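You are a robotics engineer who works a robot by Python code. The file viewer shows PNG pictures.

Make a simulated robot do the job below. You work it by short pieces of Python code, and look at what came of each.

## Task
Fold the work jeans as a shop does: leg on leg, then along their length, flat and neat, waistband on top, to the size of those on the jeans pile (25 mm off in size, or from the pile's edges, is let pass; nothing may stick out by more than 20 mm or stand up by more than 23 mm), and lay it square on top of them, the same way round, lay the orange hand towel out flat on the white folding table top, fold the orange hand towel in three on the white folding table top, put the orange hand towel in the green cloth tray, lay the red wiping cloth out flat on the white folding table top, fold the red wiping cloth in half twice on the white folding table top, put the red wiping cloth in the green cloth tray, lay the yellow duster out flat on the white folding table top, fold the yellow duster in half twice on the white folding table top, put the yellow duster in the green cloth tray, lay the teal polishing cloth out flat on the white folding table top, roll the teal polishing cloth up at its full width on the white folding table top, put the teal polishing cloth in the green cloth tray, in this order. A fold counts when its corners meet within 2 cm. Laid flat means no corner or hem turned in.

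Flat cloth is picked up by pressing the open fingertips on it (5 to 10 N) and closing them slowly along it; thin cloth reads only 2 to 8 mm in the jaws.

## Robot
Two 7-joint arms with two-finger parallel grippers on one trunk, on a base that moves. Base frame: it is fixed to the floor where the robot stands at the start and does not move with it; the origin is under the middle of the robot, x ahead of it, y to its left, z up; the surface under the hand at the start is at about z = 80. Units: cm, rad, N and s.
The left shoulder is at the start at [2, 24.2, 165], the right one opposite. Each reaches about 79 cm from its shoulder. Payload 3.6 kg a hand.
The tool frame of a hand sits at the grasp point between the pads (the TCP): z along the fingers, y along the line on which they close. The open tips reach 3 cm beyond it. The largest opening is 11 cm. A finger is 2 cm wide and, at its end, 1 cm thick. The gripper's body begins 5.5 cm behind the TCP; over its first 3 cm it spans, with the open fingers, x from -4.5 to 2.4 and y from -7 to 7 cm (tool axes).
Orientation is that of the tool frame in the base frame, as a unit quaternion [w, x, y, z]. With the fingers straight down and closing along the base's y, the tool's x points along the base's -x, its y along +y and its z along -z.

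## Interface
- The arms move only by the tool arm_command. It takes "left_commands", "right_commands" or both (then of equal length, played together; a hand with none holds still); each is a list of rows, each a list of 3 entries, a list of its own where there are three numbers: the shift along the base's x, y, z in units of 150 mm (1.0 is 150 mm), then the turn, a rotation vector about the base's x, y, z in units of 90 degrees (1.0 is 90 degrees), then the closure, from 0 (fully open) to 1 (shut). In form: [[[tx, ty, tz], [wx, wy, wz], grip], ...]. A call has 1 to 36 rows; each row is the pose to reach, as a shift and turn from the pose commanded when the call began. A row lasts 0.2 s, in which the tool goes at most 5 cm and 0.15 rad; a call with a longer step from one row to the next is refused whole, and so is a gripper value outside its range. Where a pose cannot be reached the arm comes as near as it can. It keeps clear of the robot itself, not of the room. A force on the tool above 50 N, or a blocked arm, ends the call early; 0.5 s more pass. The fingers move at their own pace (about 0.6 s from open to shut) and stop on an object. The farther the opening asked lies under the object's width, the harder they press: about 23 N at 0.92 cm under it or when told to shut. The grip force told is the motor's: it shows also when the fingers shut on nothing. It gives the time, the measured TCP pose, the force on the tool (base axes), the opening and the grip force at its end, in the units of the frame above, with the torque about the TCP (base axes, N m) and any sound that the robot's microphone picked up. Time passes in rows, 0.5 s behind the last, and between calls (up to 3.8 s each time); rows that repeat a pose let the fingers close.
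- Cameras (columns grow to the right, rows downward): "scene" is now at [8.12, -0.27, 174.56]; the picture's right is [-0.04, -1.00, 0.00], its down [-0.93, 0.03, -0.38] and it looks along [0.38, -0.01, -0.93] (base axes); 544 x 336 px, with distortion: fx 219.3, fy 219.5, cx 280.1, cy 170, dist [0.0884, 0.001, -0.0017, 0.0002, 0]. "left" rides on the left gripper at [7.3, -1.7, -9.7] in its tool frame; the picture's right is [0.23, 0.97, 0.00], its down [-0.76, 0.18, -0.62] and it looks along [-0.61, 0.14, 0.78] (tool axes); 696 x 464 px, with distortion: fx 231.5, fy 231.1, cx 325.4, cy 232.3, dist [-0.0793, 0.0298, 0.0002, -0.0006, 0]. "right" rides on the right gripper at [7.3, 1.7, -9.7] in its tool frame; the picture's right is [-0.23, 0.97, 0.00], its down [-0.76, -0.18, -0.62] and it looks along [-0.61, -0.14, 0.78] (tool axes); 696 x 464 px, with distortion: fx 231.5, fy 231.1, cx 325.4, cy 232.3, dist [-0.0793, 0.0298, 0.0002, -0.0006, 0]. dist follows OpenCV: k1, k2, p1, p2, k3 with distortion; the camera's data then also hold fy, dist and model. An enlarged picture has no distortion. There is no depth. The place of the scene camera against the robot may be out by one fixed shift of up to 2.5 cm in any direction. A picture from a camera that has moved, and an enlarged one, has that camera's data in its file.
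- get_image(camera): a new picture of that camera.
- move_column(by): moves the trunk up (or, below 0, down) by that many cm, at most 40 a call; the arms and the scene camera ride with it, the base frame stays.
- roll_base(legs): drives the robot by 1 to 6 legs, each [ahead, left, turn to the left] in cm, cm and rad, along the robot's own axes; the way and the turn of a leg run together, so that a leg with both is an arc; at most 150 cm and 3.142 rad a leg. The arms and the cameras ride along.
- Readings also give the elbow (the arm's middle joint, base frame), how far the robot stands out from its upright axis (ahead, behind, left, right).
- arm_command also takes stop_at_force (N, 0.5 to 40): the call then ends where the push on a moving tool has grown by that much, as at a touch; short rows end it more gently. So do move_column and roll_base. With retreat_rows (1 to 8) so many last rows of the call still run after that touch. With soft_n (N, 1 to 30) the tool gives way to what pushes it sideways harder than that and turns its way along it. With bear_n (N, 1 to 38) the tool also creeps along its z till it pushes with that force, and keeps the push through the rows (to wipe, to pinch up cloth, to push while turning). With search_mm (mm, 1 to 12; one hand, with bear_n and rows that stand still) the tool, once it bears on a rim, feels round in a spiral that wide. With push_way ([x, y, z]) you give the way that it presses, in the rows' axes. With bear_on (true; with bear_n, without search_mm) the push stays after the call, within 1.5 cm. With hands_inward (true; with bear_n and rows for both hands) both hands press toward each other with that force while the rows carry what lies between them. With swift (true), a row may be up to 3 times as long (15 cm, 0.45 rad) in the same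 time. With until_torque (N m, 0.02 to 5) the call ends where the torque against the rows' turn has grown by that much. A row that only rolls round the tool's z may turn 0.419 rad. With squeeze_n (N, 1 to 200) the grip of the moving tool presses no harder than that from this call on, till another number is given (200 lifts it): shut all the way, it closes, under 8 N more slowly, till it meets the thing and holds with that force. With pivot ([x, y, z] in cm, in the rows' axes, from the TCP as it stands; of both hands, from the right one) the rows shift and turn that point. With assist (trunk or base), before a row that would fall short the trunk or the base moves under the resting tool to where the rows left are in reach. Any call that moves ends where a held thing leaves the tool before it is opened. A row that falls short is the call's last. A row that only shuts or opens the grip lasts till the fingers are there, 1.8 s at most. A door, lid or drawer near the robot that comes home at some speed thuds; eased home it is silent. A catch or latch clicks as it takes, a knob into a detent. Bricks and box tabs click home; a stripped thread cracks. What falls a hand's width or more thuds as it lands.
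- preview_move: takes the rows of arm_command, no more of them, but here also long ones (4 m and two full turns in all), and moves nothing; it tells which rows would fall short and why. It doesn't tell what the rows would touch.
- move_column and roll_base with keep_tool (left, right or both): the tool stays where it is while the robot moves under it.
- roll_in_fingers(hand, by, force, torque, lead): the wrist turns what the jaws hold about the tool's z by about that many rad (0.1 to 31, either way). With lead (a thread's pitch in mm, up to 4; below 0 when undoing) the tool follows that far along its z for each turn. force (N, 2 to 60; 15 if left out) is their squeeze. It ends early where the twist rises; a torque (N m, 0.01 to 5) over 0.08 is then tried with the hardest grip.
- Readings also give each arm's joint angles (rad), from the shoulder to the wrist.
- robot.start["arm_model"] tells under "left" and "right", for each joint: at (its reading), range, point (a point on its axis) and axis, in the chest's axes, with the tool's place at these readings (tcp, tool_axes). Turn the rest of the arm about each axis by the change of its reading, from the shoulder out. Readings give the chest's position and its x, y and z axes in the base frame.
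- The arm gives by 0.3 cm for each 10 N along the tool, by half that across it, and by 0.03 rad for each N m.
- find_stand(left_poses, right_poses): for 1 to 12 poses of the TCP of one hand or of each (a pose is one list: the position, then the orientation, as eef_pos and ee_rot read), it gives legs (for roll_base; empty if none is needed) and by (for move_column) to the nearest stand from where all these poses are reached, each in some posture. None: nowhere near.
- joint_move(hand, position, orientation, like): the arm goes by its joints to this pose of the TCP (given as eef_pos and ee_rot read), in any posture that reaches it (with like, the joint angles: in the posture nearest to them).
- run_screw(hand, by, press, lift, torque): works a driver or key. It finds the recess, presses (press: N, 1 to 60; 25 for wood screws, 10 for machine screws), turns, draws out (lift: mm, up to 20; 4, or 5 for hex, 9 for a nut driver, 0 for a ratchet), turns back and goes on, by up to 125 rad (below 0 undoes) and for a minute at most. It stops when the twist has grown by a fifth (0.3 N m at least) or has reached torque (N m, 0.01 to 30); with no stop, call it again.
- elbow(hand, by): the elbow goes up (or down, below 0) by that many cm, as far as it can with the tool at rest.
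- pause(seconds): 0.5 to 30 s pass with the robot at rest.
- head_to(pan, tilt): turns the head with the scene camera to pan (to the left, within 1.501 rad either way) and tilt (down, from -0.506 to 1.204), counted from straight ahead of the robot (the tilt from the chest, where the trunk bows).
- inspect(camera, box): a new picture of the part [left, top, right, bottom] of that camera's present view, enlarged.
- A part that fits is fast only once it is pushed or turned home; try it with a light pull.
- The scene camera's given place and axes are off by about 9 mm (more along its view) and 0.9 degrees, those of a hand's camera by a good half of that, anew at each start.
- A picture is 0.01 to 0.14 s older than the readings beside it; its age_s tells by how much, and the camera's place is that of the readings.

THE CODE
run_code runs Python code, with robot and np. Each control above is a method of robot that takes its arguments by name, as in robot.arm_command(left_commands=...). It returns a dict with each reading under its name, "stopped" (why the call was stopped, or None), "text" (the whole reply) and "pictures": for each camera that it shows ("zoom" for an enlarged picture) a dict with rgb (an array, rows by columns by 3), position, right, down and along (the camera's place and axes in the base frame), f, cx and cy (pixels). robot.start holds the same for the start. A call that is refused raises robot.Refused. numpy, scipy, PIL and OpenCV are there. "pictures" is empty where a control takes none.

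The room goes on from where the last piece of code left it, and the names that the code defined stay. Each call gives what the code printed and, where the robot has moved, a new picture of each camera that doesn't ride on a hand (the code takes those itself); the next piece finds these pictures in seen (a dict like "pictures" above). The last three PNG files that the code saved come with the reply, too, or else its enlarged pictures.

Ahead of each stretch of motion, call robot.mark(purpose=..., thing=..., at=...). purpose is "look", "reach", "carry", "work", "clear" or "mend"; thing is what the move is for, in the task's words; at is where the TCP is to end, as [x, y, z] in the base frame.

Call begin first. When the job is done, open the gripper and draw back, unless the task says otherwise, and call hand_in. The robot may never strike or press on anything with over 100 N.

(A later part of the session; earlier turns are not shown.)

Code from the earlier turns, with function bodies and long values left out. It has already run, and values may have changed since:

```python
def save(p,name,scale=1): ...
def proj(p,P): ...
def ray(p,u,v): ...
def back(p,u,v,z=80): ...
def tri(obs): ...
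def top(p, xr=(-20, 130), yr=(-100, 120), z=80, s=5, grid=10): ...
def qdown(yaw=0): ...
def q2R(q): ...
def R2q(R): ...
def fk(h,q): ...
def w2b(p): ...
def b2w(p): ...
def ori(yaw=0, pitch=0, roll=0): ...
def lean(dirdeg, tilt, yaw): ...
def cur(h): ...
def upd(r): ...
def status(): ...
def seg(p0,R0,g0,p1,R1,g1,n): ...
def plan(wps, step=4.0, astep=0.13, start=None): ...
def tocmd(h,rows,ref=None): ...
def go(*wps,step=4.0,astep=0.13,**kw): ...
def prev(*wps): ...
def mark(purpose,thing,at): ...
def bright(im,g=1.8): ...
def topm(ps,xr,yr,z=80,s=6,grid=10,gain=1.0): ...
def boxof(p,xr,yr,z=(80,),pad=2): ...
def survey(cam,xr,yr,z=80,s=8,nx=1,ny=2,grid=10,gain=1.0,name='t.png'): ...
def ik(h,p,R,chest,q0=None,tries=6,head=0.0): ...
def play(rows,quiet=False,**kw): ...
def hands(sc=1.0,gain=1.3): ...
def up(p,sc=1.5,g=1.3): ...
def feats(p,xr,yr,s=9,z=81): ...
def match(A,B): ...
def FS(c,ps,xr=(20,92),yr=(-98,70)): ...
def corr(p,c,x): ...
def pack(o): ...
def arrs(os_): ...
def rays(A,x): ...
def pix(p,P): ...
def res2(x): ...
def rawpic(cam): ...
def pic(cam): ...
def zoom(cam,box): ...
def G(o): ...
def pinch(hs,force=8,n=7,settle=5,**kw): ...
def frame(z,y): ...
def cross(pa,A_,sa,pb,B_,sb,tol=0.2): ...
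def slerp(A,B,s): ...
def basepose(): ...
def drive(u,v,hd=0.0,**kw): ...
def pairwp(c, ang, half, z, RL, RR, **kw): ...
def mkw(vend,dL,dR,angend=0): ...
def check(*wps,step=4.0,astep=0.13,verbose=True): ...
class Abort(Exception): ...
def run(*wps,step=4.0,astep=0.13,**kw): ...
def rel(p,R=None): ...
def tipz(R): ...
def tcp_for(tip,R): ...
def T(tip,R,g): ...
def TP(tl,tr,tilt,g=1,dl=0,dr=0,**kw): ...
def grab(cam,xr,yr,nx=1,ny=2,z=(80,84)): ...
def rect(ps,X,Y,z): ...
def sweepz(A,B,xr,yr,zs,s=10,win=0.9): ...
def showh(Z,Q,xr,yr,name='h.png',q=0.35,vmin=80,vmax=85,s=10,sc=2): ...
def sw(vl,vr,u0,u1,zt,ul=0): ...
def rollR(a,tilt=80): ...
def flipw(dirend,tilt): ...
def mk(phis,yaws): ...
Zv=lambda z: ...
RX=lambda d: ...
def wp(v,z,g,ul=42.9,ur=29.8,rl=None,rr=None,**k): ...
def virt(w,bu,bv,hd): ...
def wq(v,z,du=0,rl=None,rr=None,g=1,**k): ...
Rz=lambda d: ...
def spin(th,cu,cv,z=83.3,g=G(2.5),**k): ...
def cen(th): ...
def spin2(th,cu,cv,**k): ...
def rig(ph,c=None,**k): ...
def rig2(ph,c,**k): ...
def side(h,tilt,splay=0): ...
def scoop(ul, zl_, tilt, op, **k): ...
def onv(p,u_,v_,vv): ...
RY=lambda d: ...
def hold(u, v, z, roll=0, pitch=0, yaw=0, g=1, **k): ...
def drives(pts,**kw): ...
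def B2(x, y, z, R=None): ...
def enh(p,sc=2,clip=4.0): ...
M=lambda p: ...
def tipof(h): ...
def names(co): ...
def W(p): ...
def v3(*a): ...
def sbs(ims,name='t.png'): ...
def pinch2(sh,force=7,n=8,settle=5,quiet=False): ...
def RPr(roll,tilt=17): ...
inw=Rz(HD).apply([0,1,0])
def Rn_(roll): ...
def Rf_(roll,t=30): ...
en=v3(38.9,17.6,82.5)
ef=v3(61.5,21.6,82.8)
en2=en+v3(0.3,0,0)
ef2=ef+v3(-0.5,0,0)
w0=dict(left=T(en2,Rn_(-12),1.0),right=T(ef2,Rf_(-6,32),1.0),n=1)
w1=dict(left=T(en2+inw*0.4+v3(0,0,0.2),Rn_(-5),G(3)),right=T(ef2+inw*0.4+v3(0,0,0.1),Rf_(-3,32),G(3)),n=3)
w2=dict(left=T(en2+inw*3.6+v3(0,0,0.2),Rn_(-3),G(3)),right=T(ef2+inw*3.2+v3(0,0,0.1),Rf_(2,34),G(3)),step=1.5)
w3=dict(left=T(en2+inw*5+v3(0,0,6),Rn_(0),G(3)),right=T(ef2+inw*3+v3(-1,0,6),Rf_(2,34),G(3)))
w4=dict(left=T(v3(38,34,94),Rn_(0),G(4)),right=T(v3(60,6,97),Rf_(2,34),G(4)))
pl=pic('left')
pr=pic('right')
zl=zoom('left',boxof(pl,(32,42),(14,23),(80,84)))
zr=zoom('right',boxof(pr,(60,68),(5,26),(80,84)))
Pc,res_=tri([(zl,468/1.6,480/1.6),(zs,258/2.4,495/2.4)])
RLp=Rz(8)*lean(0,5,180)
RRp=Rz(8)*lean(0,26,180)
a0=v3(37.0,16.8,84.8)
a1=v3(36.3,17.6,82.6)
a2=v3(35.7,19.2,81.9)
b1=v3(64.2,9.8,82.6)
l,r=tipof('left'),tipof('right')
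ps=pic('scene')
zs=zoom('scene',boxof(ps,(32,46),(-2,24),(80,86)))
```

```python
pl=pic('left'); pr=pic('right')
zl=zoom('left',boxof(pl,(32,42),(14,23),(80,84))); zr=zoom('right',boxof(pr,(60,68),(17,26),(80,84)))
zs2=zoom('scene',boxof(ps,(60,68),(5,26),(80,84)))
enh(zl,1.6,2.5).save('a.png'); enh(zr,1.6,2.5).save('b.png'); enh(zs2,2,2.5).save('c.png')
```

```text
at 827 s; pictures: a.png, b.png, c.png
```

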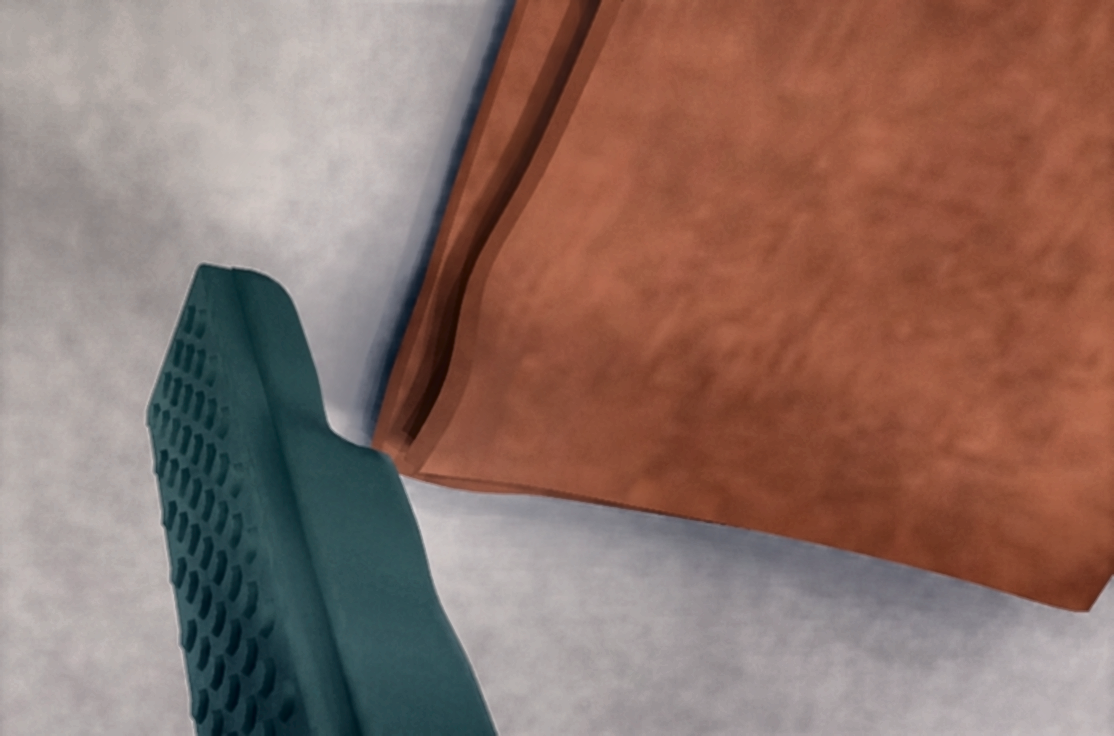

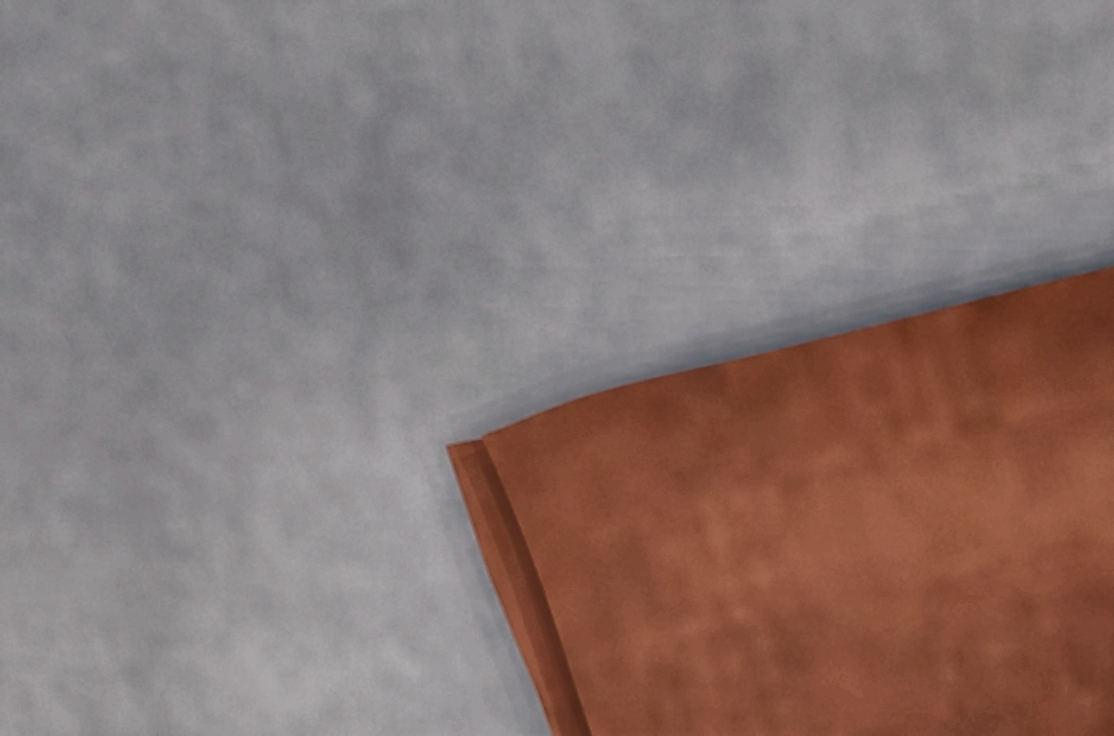

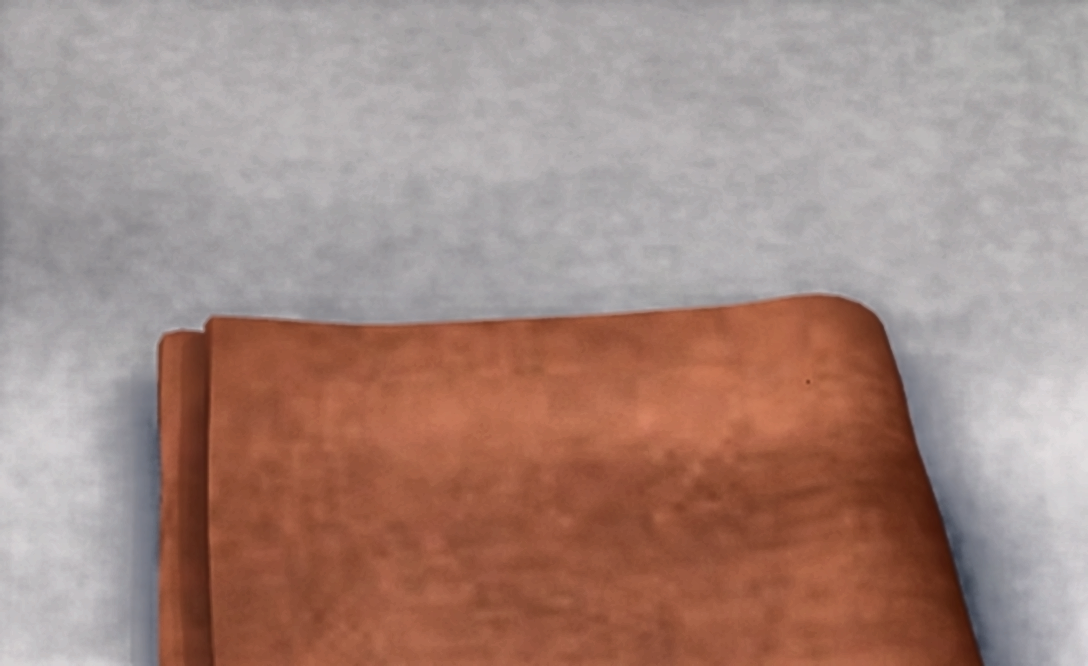

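```python
print('near top',tri([(zl,412/1.6,474/1.6),(zs,230/2.4,513/2.4)]))
print('near apex',tri([(zl,372/1.6,452/1.6),(zs,240/2.4,591/2.4)]))
print('far top',tri([(zr,485/1.6,437/1.6),(zs2,211/2,318/2)]))
print('far apex',tri([(zr,448/1.6,446/1.6),(zs2,163/2,335/2)]))
```

```text
near top (array([35.10866937, 20.04262806, 82.98214776]), [np.float64(0.05721865060839773), np.float64(0.057218650608392624)])
near apex (array([34.43248439, 19.70516645, 80.30649553]), [np.float64(0.0007939105027485751), np.float64(0.000793910502745871)])
far top (array([63.59060901, 22.85257219, 82.55079088]), [np.float64(0.05033035271627346), np.float64(0.05033035271628654)])
far apex (array([63.5667443 , 23.91374439, 81.95791117]), [np.float64(0.05773390706058879), np.float64(0.057733907060574005)])
at 827 s; pictures: none, as the robot has not moved
```

```python
az=7.7; ax=Rz(az).apply([1,0,0])
En=v3(35.3,11.9,80); Ef=v3(64.7,15.9,80)
OP=5.6
# far hand = left (outer finger +u), near hand = right (outer finger -u)
RfE=Rz(az)*RY(7)*ori(90); RnE=Rz(az)*RY(-7)*ori(90)
print(RfE.as_matrix().round(2))
cf=Ef-ax*(OP/2-0.6)+v3(0,0,1.6); cn=En+ax*(OP/2-0.6)+v3(0,0,1.6)
w=dict(left=T(cf,RfE,G(OP)),right=T(cn,RnE,G(OP)))
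for st in [(-3,8,-15),(-3,12,-20),(-2,10,-18)]:
    print(st, check(virt(dict(left=T(cf+v3(0,0,8),RfE,G(OP)),right=T(cn+v3(0,0,8),RnE,G(OP))),*st),virt(w,*st)))
```

```text
[[ 0.13 -0.98 -0.12]
 [-0.99 -0.13 -0.02]
 [ 0.    0.12 -0.99]]
PREVIEW(12 rows): left hand would fall short: row 11, 12 (row 11: the arm is stretched; short by 0.9 cm and 0.0 rad; the last pose is in reach with the trunk moved by -15.0 cm; with assist the robot looks for a place from which the rows are in reach)
(-3, 8, -15) False
PREVIEW(12 rows): left hand would fall short: row 12 (row 12: the arm is stretched; short by 1.7 cm and 0.0 rad; the last pose is in reach with the trunk moved by -10.0 cm; with assist the robot looks for a place from which the rows are in reach)
(-3, 12, -20) False
(-2, 10, -18) True
at 827 s; pictures: scene
```

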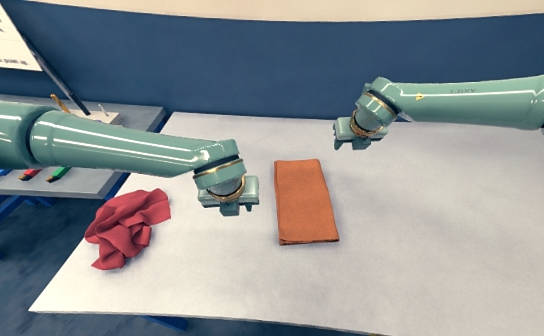

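```python
for st in [(-2,8,-20),(-2,9,-21),(-1.5,8,-19)]:
    ok=check(virt(dict(left=T(cf+v3(1,0,8),RfE,G(OP)),right=T(cn+v3(0,0,8),RnE,G(OP))),*st),virt(dict(left=T(cf+v3(1,0,-1),RfE,G(OP)),right=T(cn-v3(0,0,1),RnE,G(OP))),*st))
    print(st,ok)
    if ok: break
mark('reach','orange hand towel',cf+v3(0,0,3))
drive(*st)
l,r=cur('left'),cur('right')
w1=dict(left=T(v3(58,17,90),slerp(l[1],RfE,0.7),G(OP)),right=T(v3(39,-8,90),slerp(r[1],RnE,0.6),G(OP)))
w2=dict(left=T(cf+v3(0,0,5),RfE,G(OP)),right=T(cn+v3(0,0,5),RnE,G(OP)))
run(w1,w2)
pl=pic('left'); pr=pic('right')
a=topm([pl],(54,72),(2,28),81.0,24,2,1.3); b=topm([pr],(28,46),(-2,24),81.0,24,2,1.3)
sbs([a,b],'b.png')
```

```text
(-2, 8, -20) True
left p [40.7  3.9 94.6] z [ 0.23 -0.07 -0.97] y [-0.29 -0.96 -0.  ] F [0.2 0.5 0.4] open 3.96 gf 0.1 q [ 1.59  0.55 -1.88  2.05 -2.51  1.57  1.21] elb [ 42.  32. 122.]
right p [ 47.9 -29.2  97.4] z [ 0.42 -0.13 -0.9 ] y [-0.29 -0.96  0.  ] F [-0.8 -0.1  0.3] open 4.05 gf 0.1 q [ 1.64  0.59 -1.85  1.55 -2.34  1.2   0.75] elb [ 16. -40. 123.]
base [-2.  8.] -0.347 chest [  1.5   6.5 124.8] stands [63.5, 30.0, 44.7, 46.7] t 828.6 stopped None
  > stops so far: 1
left p [63.  15.7 89.6] z [-0.12 -0.02 -0.99] y [-0.98 -0.14  0.12] F [-0.1  0.1 -0.2] open 5.58 gf 0.1 q [ 1.52  0.47 -1.95  0.8  -1.68  1.48 -1.24] elb [ 42.  30. 120.]
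right p [37.1 12.1 89.6] z [ 0.12  0.01 -0.99] y [-0.98 -0.13 -0.12] F [0.8 0.1 0. ] open 5.63 gf 0.0 q [ 1.26 -0.29 -1.7   1.28 -2.57  1.69  2.22] elb [ 24. -14. 113.]
base [-2.  8.] -0.345 chest [  1.5   6.7 124.9] stands [67.0, 30.0, 42.9, 30.8] t 832.3 stopped None
at 832 s; pictures: scene, b.png
```

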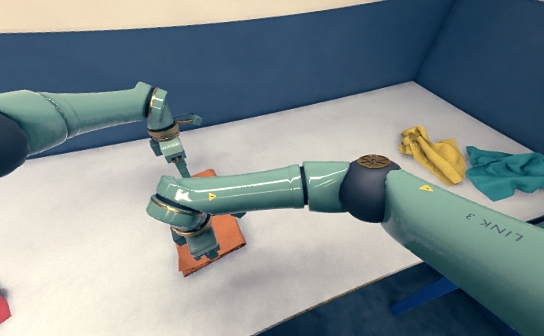

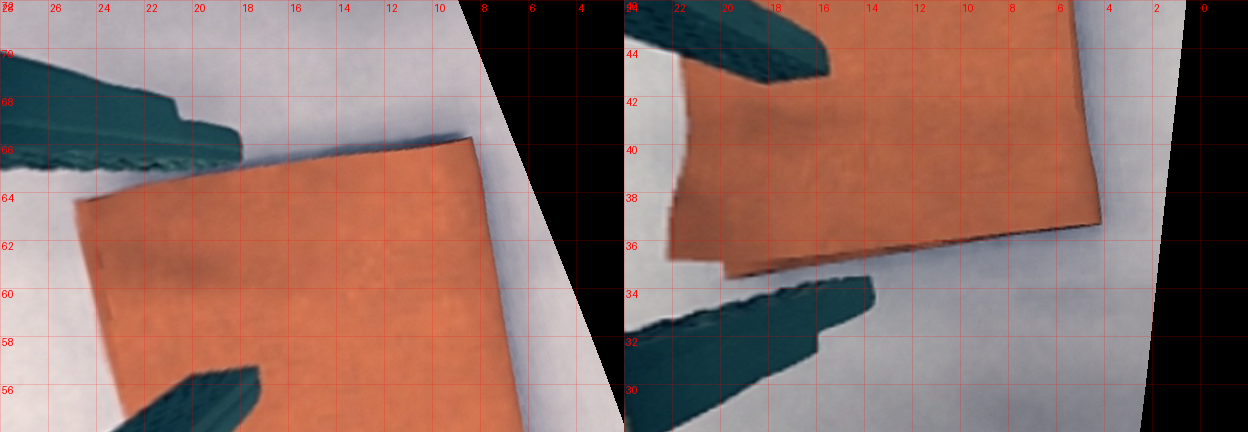

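```python
En=v3(35.55,12.0,80); Ef=v3(65.2,16.0,80)
cf=Ef-ax*(OP/2-0.5)+v3(0,0,1.6); cn=En+ax*(OP/2-0.5)+v3(0,0,1.6)
run(dict(left=T(cf,RfE,G(OP)),right=T(cn,RnE,G(OP))),step=2)
pinch2({'left':-ax*2.2,'right':ax*2.2},force=8,n=10,settle=6)
tl,tr=tipof('left'),tipof('right'); print(tl,tr)
hands()
ps=pic('scene'); zs=zoom('scene',boxof(ps,(32,68),(0,26),(80,86))); enh(zs,2.4,2).save('a.png')
```

```text
> stops so far: 1
left p [63.  15.9 84.7] z [-0.12 -0.02 -0.99] y [-0.98 -0.13  0.13] F [-0.5  0.1 -0.6] open 5.58 gf 0.0 q [ 1.4   0.37 -1.93  0.57 -1.65  1.44 -1.35] elb [ 42.  27. 116.]
right p [37.5 12.3 84.6] z [ 0.12  0.02 -0.99] y [-0.98 -0.13 -0.12] F [-1.1  0.4  0.4] open 5.63 gf 0.1 q [ 1.15 -0.32 -1.74  1.15 -2.6   1.58  2.2 ] elb [ 23. -14. 110.]
base [-2.  8.] -0.345 chest [  1.5   6.7 124.9] stands [67.1, 30.0, 39.4, 30.9] t 833.7 stopped None
  > stops so far: 1
left p [60.8 15.7 83.8] z [-0.12 -0.02 -0.99] y [-0.98 -0.13  0.12] F [1.  0.8 7.4] open 1.48 gf 22.8 q [ 1.4   0.45 -1.94  0.78 -1.68  1.36 -1.19] elb [ 42.  30. 116.]
right p [39.6 12.6 83.8] z [ 0.12  0.02 -0.99] y [-0.98 -0.13 -0.13] F [-1.5 -0.3  9.1] open 1.13 gf 21.8 q [ 1.13 -0.38 -1.72  0.97 -2.57  1.52  2.12] elb [ 22. -11. 110.]
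base [-2.  8.] -0.345 chest [  1.3   6.7 124.9] stands [65.0, 30.0, 42.2, 31.2] t 837.4 stopped None
[60.42881217 15.63176186 80.81261923] [39.95639827 12.61891367 80.77363518]
at 837 s; pictures: scene, hands.png, a.png
```

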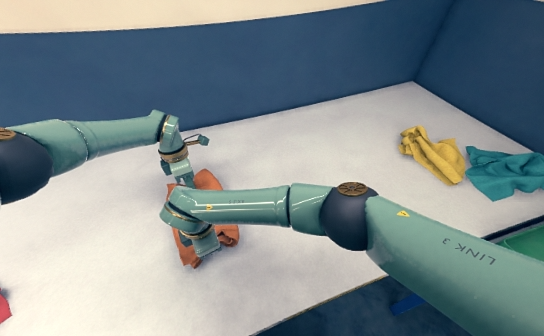

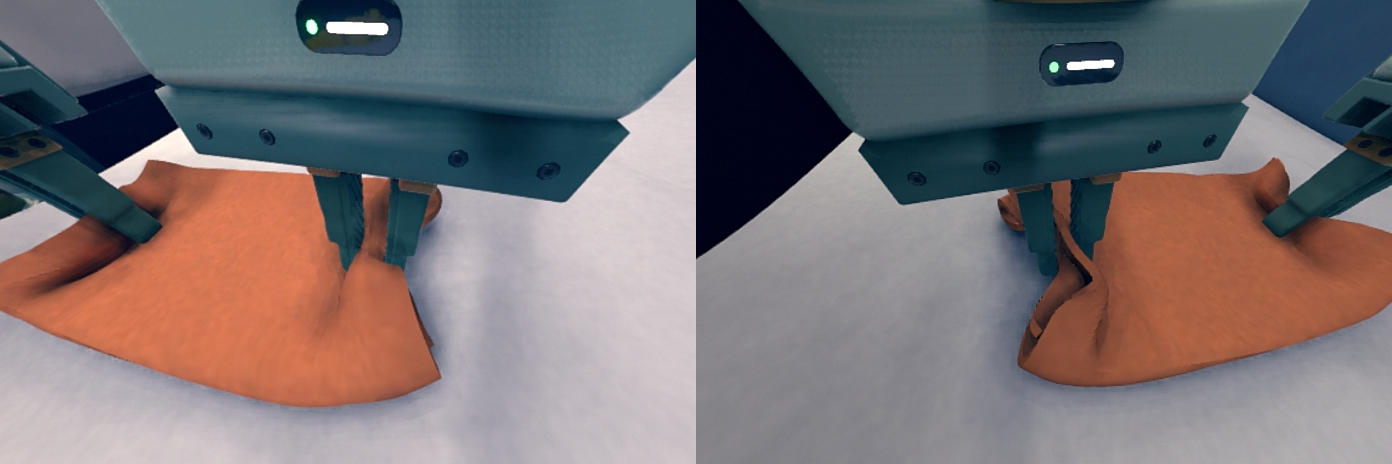

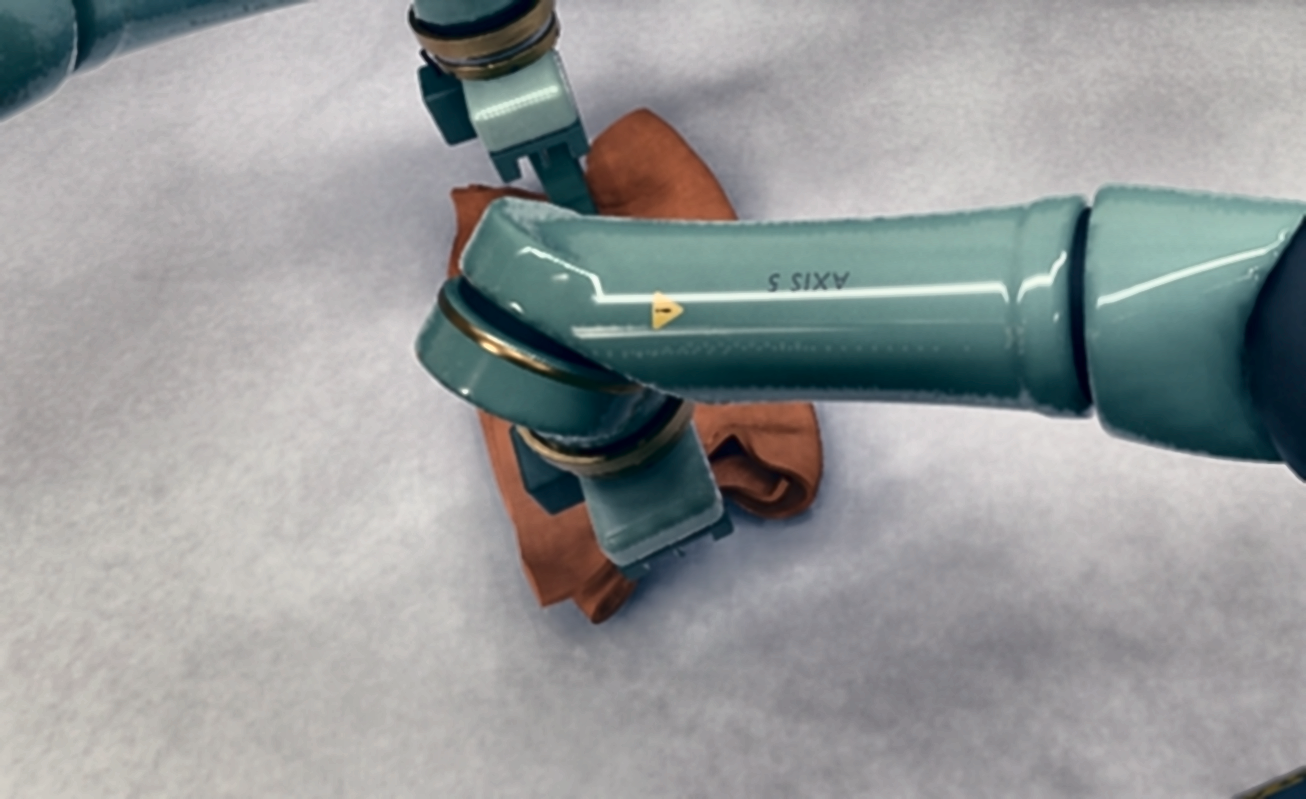

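```python
c0=(tl+tr)/2; half=(tl-tr)/2
def stretch(c,ang,k=1.0,g=1.0,**kw):
    Q=Rz(ang)
    return dict(left=T(c+Q.apply(half)*k,Q*RfE,g),right=T(c-Q.apply(half)*k,Q*RnE,g),**kw)
bu,bv,bh=basepose()[0][0],basepose()[0][1],basepose()[1] if len(basepose())==2 else (0,0,0)
print(basepose())
ctr=v3(-2,8,0)+Rz(-19.8).apply([47,0,93])
mark('carry','orange hand towel',(-21,-68,85))
run(stretch(c0+v3(0,0,3),0,1.02,step=1.5),stretch(c0+v3(-1,-2,9),8,1.03),stretch(ctr,62.3,1.03),step=3)
hands(); ps=pic('scene'); up(ps,2.2,1.1).save('a.png')
```

```text
Traceback (most recent call last):
  File "code262", line 5, in <module>
    bu,bv,bh=basepose()[0][0],basepose()[0][1],basepose()[1] if len(basepose())==2 else (0,0,0)
             ~~~~~~~~~~~~~^^^
IndexError: invalid index to scalar variable.
at 837 s; pictures: none, as the robot has not moved
```

```python
print(basepose())
ctr=v3(-2,8,0)+Rz(-19.8).apply([47,0,93])
mark('carry','orange hand towel',(-21,-68,85))
run(stretch(c0+v3(0,0,3),0,1.02,step=1.5),stretch(c0+v3(-1,-2,9),8,1.03),stretch(ctr,62.3,1.03),step=3)
hands(); ps=pic('scene'); up(ps,2.2,1.1).save('a.png')
```

```text
(np.float64(-2.0499320959811076), np.float64(7.998642284904764), -0.345)
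  > stops so far: 1
left p [45.9  2.3 95.6] z [-0.04 -0.12 -0.99] y [-0.34 -0.93  0.13] F [-1.4 -2.3 -0.6] open 0.86 gf 20.0 q [ 1.61  0.55 -1.81  1.71 -2.01  1.41  0.76] elb [ 43.  32. 122.]
right p [ 38.7 -18.1  95.7] z [ 0.04  0.11 -0.99] y [-0.34 -0.93 -0.12] F [0.9 2.7 0. ] open 1.0 gf 18.6 q [ 1.55  0.55 -1.74  1.7  -2.08  1.48  0.73] elb [ 17. -39. 121.]
base [-2.  8.] -0.345 chest [  1.4   6.7 125. ] stands [57.0, 30.0, 44.9, 44.7] t 841.1 stopped None
at 842 s; pictures: scene, hands.png, a.png
```

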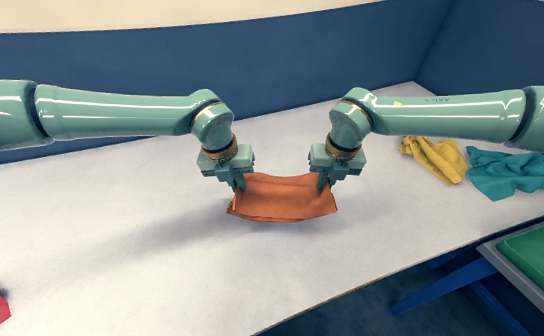

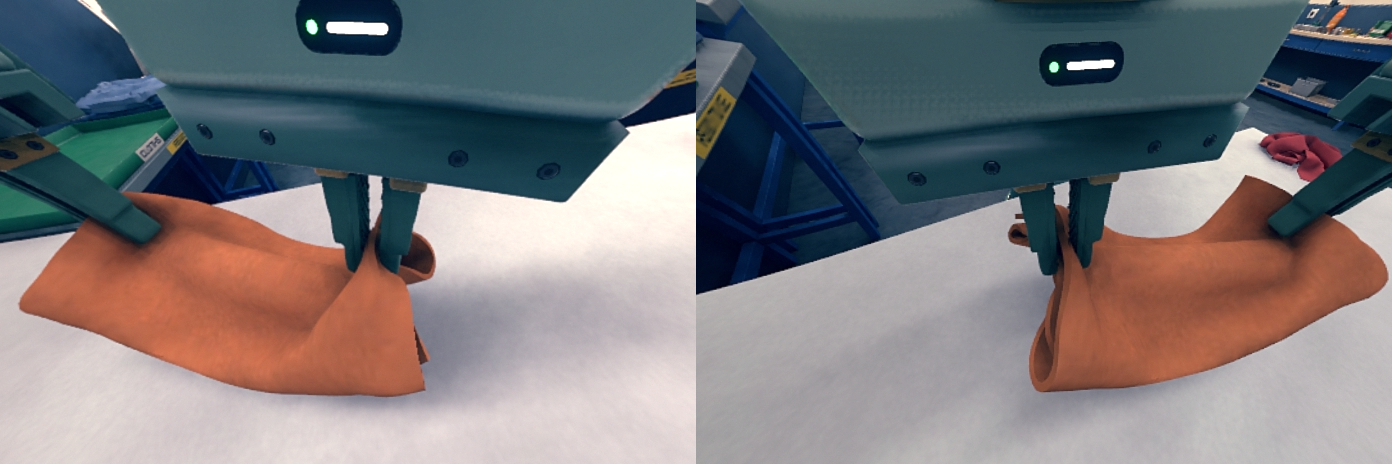

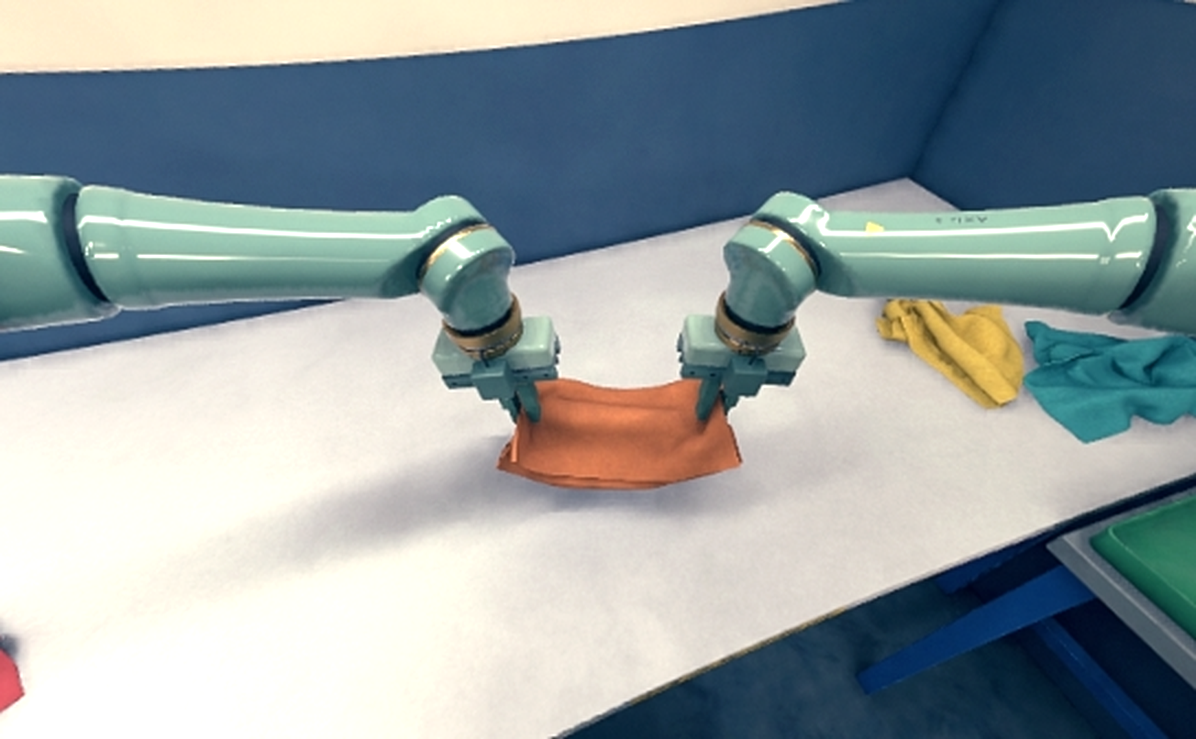

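```python
drives([(-13,-4,-72),(-20,-20,-90)]); status()
survey('scene',(-48,22),(-102,-50),z=80.5,s=14,nx=1,ny=2,grid=5,gain=1.2); hands()
print(tipof('left'),tipof('right'))
```

```text
left p [ -8.2 -67.2  95.7] z [-0.13 -0.   -0.99] y [-0.99 -0.01  0.13] F [-1.8 -0.3 -0.6] open 0.83 gf 18.9 q [ 1.61  0.55 -1.82  1.71 -2.01  1.41  0.76] elb [ 19. -54. 122.]
right p [-30.2 -67.4  95.7] z [ 0.12  0.   -0.99] y [-0.99 -0.01 -0.12] F [ 1.5 -0.6 -0.5] open 0.79 gf 13.0 q [ 1.55  0.55 -1.74  1.7  -2.08  1.48  0.73] elb [-57. -54. 121.]
base [-20.  -20.3] -1.557 chest [-19.7 -24.  124.9] stands [57.0, 32.0, 44.9, 44.6] t 846.5 stopped None
left p [ -8.2 -67.2  95.7] z [-0.13 -0.   -0.99] y [-0.99 -0.01  0.13] F [-1.8 -0.3 -0.6] open 0.83 gf 18.9 q [ 1.61  0.55 -1.82  1.71 -2.01  1.41  0.76] elb [ 19. -54. 122.]
right p [-30.2 -67.4  95.7] z [ 0.12  0.   -0.99] y [-0.99 -0.01 -0.12] F [ 1.5 -0.6 -0.5] open 0.79 gf 13.0 q [ 1.55  0.55 -1.74  1.7  -2.08  1.48  0.73] elb [-57. -54. 121.]
base [-20.  -20.3] -1.557 chest [-19.7 -24.  124.9] stands [57.0, 32.0, 44.9, 44.6] t 846.5 stopped None
[ -8.57738957 -67.24813352  92.73355219] [-29.80395898 -67.36916056  92.72115669]
at 847 s; pictures: scene, t.png, hands.png
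```

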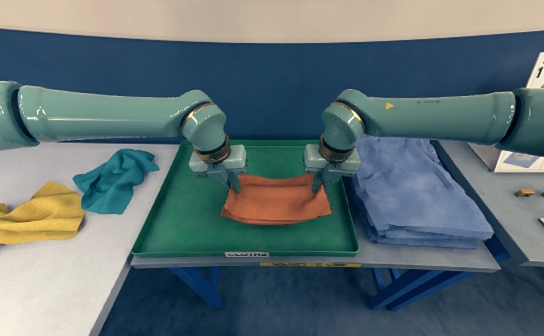

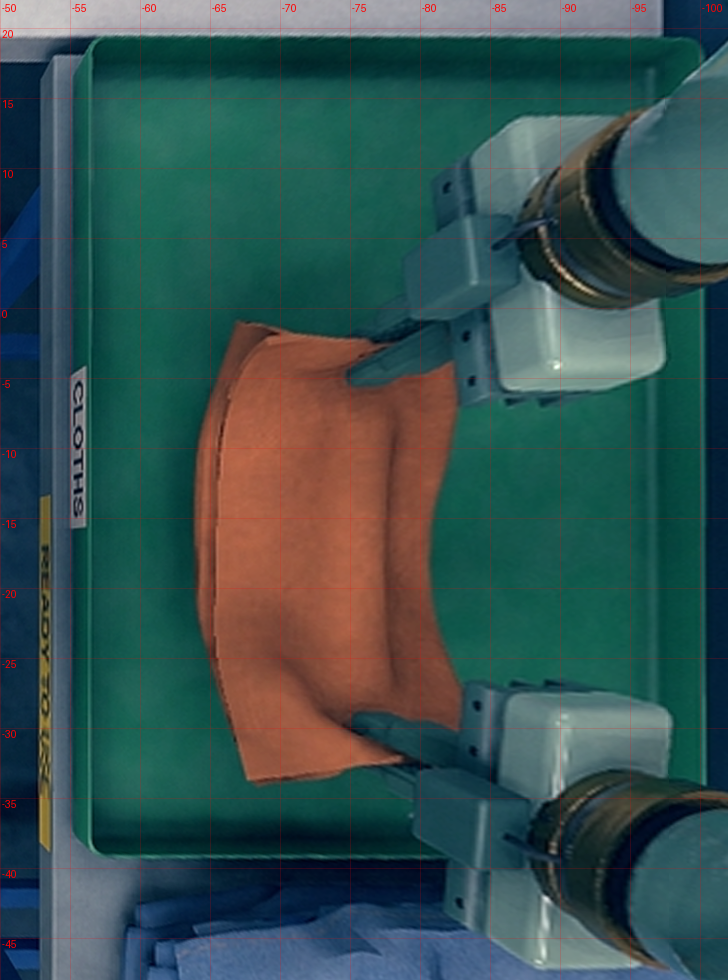

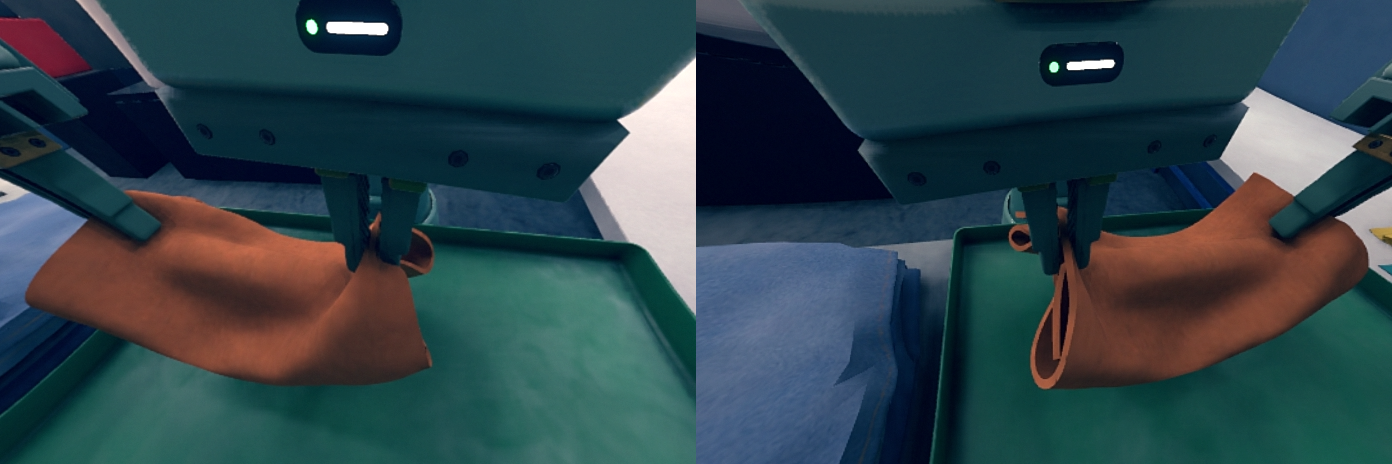

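```python
l,r=cur('left'),cur('right'); tl,tr=tipof('left'),tipof('right')
el=v3(-7.4,-67.2,82.0); er=v3(-28.2,-67.3,82.0)
run(dict(left=T(el+v3(0,0,2.5),l[1],1.0),right=T(er+v3(0,0,2.5),r[1],1.0)),step=2.5)
run(dict(left=T(el,l[1],1.0),right=T(er,r[1],1.0)),step=1,stop_at_force=5)
tl,tr=tipof('left'),tipof('right'); print(tl,tr)
mark('clear','orange hand towel',(-2,-67,92))
run(dict(left=T(tl+v3(2.2,0,0.3),l[1],G(5.6)),right=T(tr+v3(-2.2,0,0.3),r[1],G(5.6)),n=5))
survey('scene',(-42,10),(-84,-52),z=81.2,s=18,nx=1,ny=1,grid=2,gain=1.4); hands(gain=1.6)
```

```text
> stops so far: 1
left p [ -6.9 -67.   87.4] z [-0.13 -0.   -0.99] y [-0.99 -0.01  0.13] F [-0.   0.2  0.3] open 0.82 gf 19.0 q [ 1.44  0.53 -1.85  1.6  -2.08  1.26  0.76] elb [ 18. -53. 118.]
right p [-28.5 -67.3  87.6] z [ 0.12  0.   -0.99] y [-0.99 -0.01 -0.12] F [ 0.3 -0.4  0.1] open 0.78 gf 13.3 q [ 1.4   0.45 -1.77  1.55 -2.15  1.35  0.76] elb [-54. -54. 117.]
base [-20.  -20.3] -1.557 chest [-19.7 -24.1 124.9] stands [57.0, 32.0, 44.8, 42.2] t 848.1 stopped None
  > stops so far: 1
left p [ -7.1 -67.2  85.2] z [-0.13 -0.   -0.99] y [-0.99 -0.01  0.13] F [ 0.3 -0.2  3.2] open 0.82 gf 18.5 q [ 1.4   0.5  -1.85  1.54 -2.09  1.23  0.75] elb [ 17. -53. 116.]
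right p [-28.5 -67.3  85. ] z [ 0.12  0.   -0.99] y [-0.99 -0.01 -0.12] F [-0.2 -0.   0.7] open 0.78 gf 12.8 q [ 1.34  0.43 -1.78  1.49 -2.17  1.31  0.75] elb [-54. -54. 115.]
base [-20.  -20.3] -1.557 chest [-19.7 -24.  124.9] stands [57.0, 32.0, 44.1, 41.7] t 849.8 stopped None
[ -7.45254872 -67.18049755  82.25420618] [-28.18162538 -67.33968027  82.01154553]
  > stops so far: 1
left p [ -5.  -67.3  85.5] z [-0.12  0.   -0.99] y [-0.99 -0.01  0.12] F [-0.1 -0.6  1.1] open 5.66 gf 0.0 q [ 1.4   0.56 -1.86  1.56 -2.08  1.23  0.71] elb [ 19. -52. 117.]
right p [-30.7 -67.3  85.4] z [ 0.12  0.   -0.99] y [-0.99 -0.01 -0.12] F [-0.4 -0.   0.2] open 5.61 gf 0.0 q [ 1.35  0.49 -1.78  1.53 -2.16  1.3   0.73] elb [-56. -53. 115.]
base [-20.  -20.3] -1.557 chest [-19.7 -24.  124.9] stands [57.0, 32.0, 45.7, 43.5] t 851.3 stopped None
at 851 s; pictures: scene, t.png, hands.png
```

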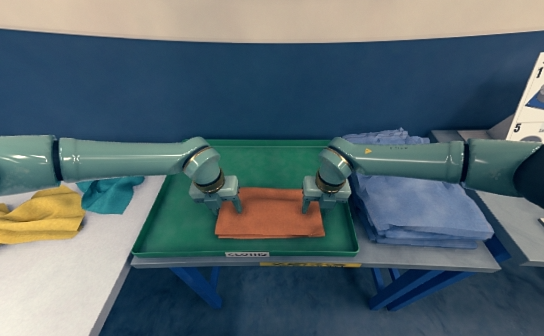

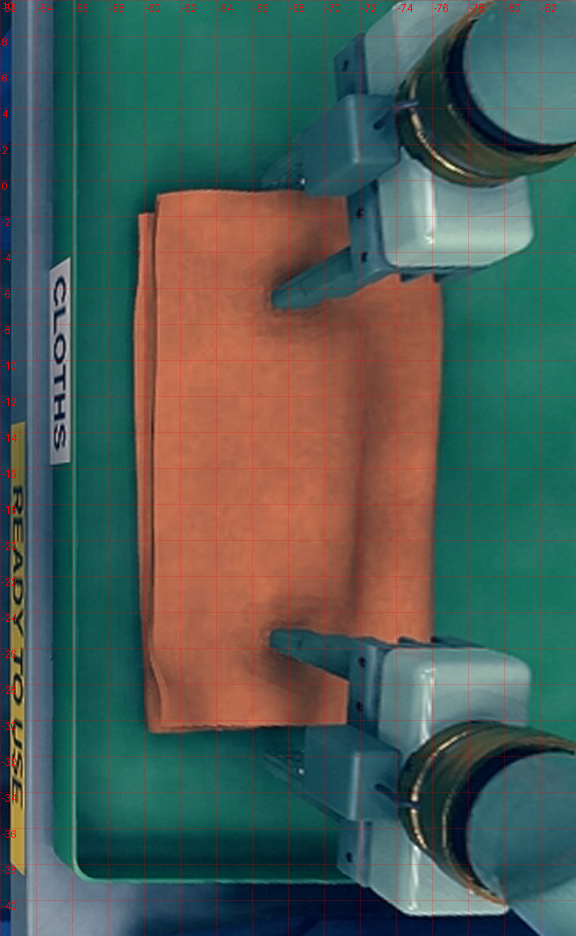

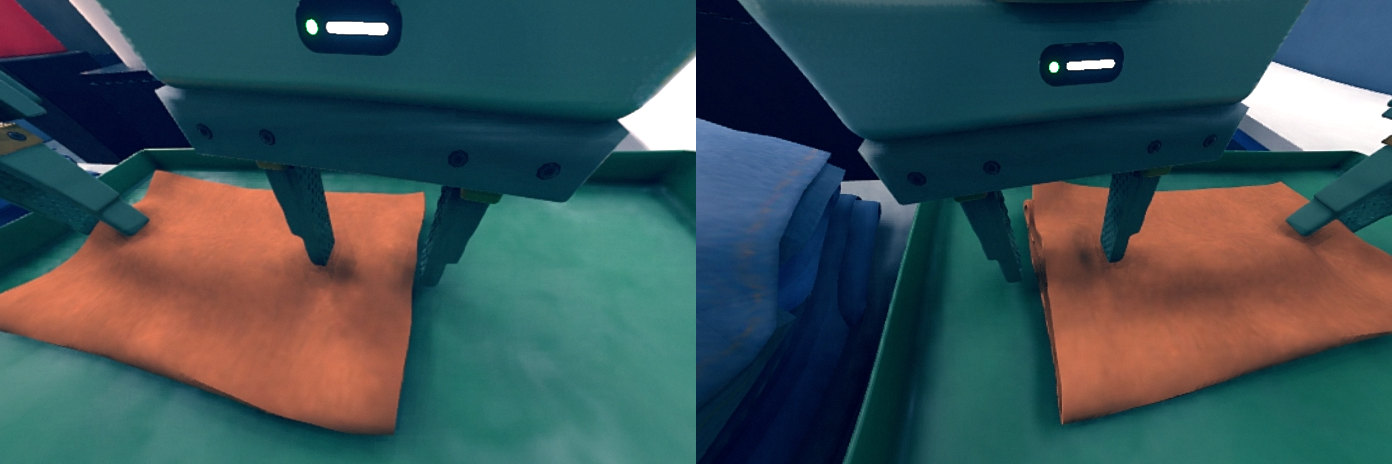

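```python
tl,tr=tipof('left'),tipof('right')
run(dict(left=T(tl+v3(0.3,0,4),l[1],G(5.6)),right=T(tr+v3(-0.3,0,4),r[1],G(5.6))),dict(left=T(v3(2,-64,96),Rz(-90)*lean(0,15,180),G(4)),right=T(v3(-38,-64,98),Rz(-90)*lean(0,15,180),G(4))))
survey('scene',(-42,10),(-84,-52),z=82,s=18,nx=1,ny=1,grid=2,gain=1.4)
pl=pic('left'); pr=pic('right')
zl=zoom('left',boxof(pl,(-8,0),(-77,-58),(80,84))); zr=zoom('right',boxof(pr,(-35,-28),(-77,-58),(80,84)))
enh(zl,1.8,2.5).save('a.png'); enh(zr,1.8,2.5).save('b.png')
```

```text
> stops so far: 1
left p [  1.9 -63.3  98.9] z [-0.   -0.26 -0.97] y [-1. -0.  0.] F [ 0.5 -0.5 -0.5] open 4.05 gf 0.1 q [ 1.76  0.9  -1.94  2.16 -2.37  1.44  0.93] elb [ 28. -47. 126.]
right p [-37.9 -63.5 100.6] z [ 0.   -0.26 -0.97] y [-1. -0. -0.] F [-0.   0.2 -0.6] open 3.98 gf 0.0 q [ 1.71  0.84 -1.82  2.17 -2.41  1.58  0.94] elb [-65. -50. 125.]
base [-20.  -20.3] -1.557 chest [-19.8 -24.2 124.7] stands [49.9, 32.0, 53.8, 52.2] t 853.1 stopped None
at 853 s; pictures: scene, t.png, a.png, b.png
```

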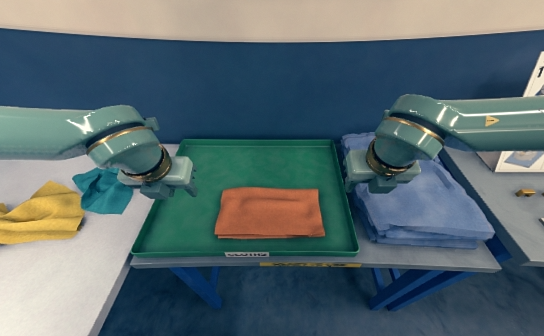

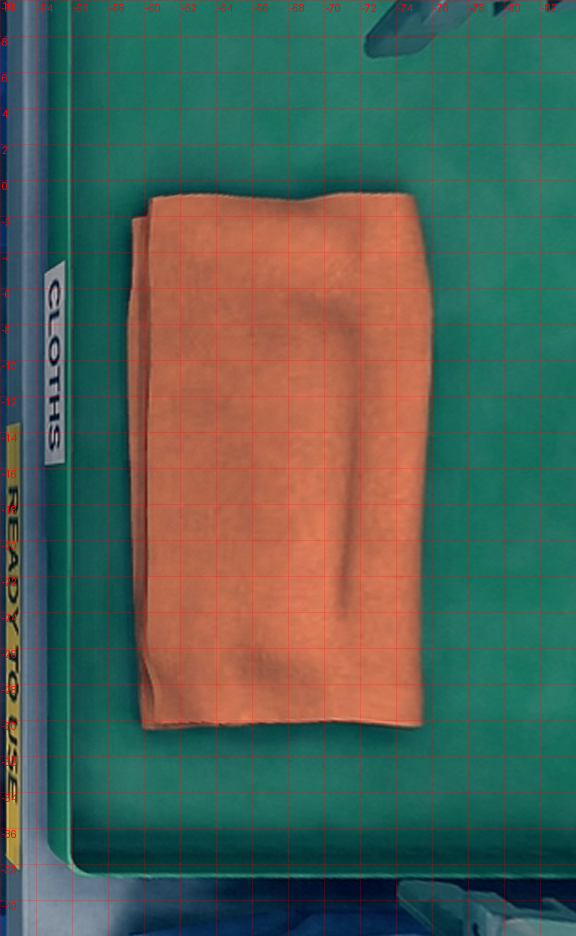

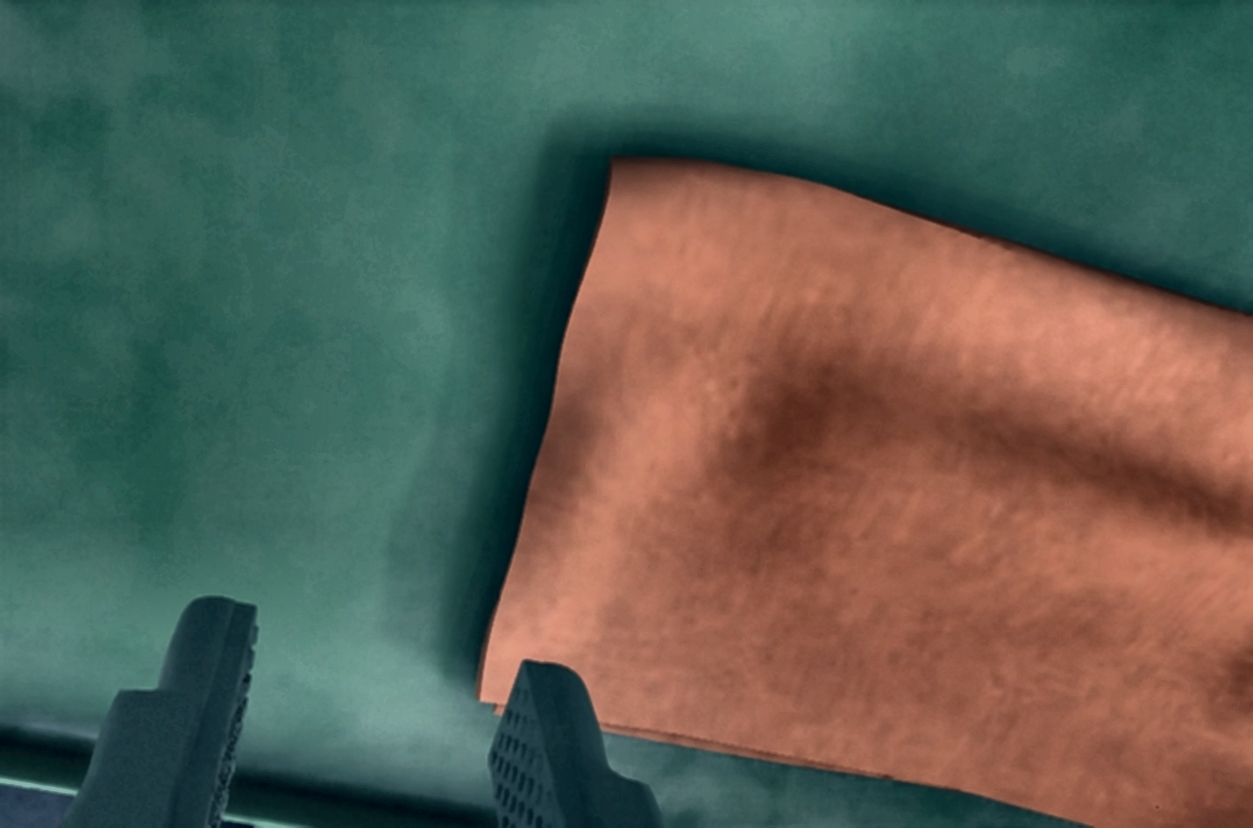

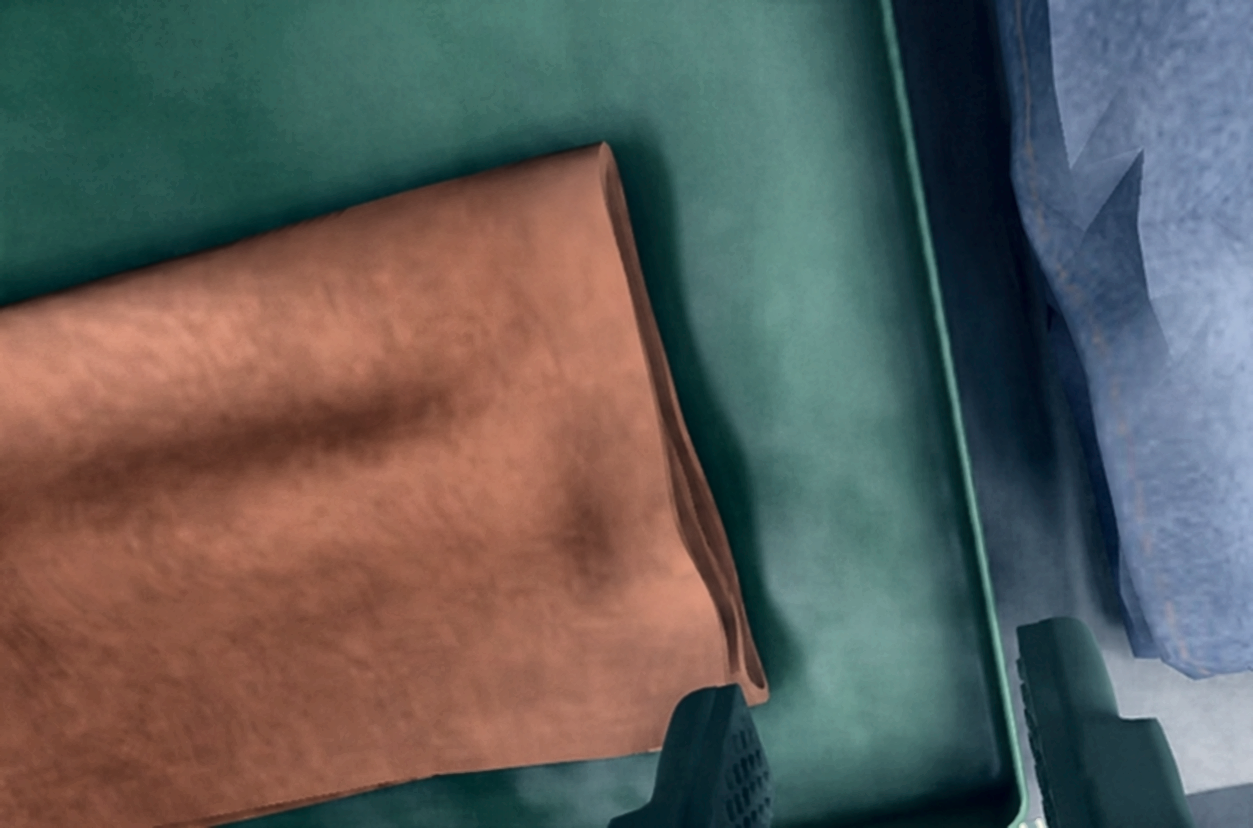

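```python
A_=grab('left',(-36,2),(-79,-57),2,1,(80,85)); B_=grab('right',(-36,2),(-79,-57),2,1,(80,85))
zl2=zoom('left',boxof(pl,(-35,0),(-77,-58),(80,84))); zr2=zoom('right',boxof(pr,(-35,0),(-77,-58),(80,84)))
enh(zl2,1.8,2.5).save('a.png'); enh(zr2,1.8,2.5).save('b.png')
```

```text
at 853 s; pictures: a.png, b.png
```

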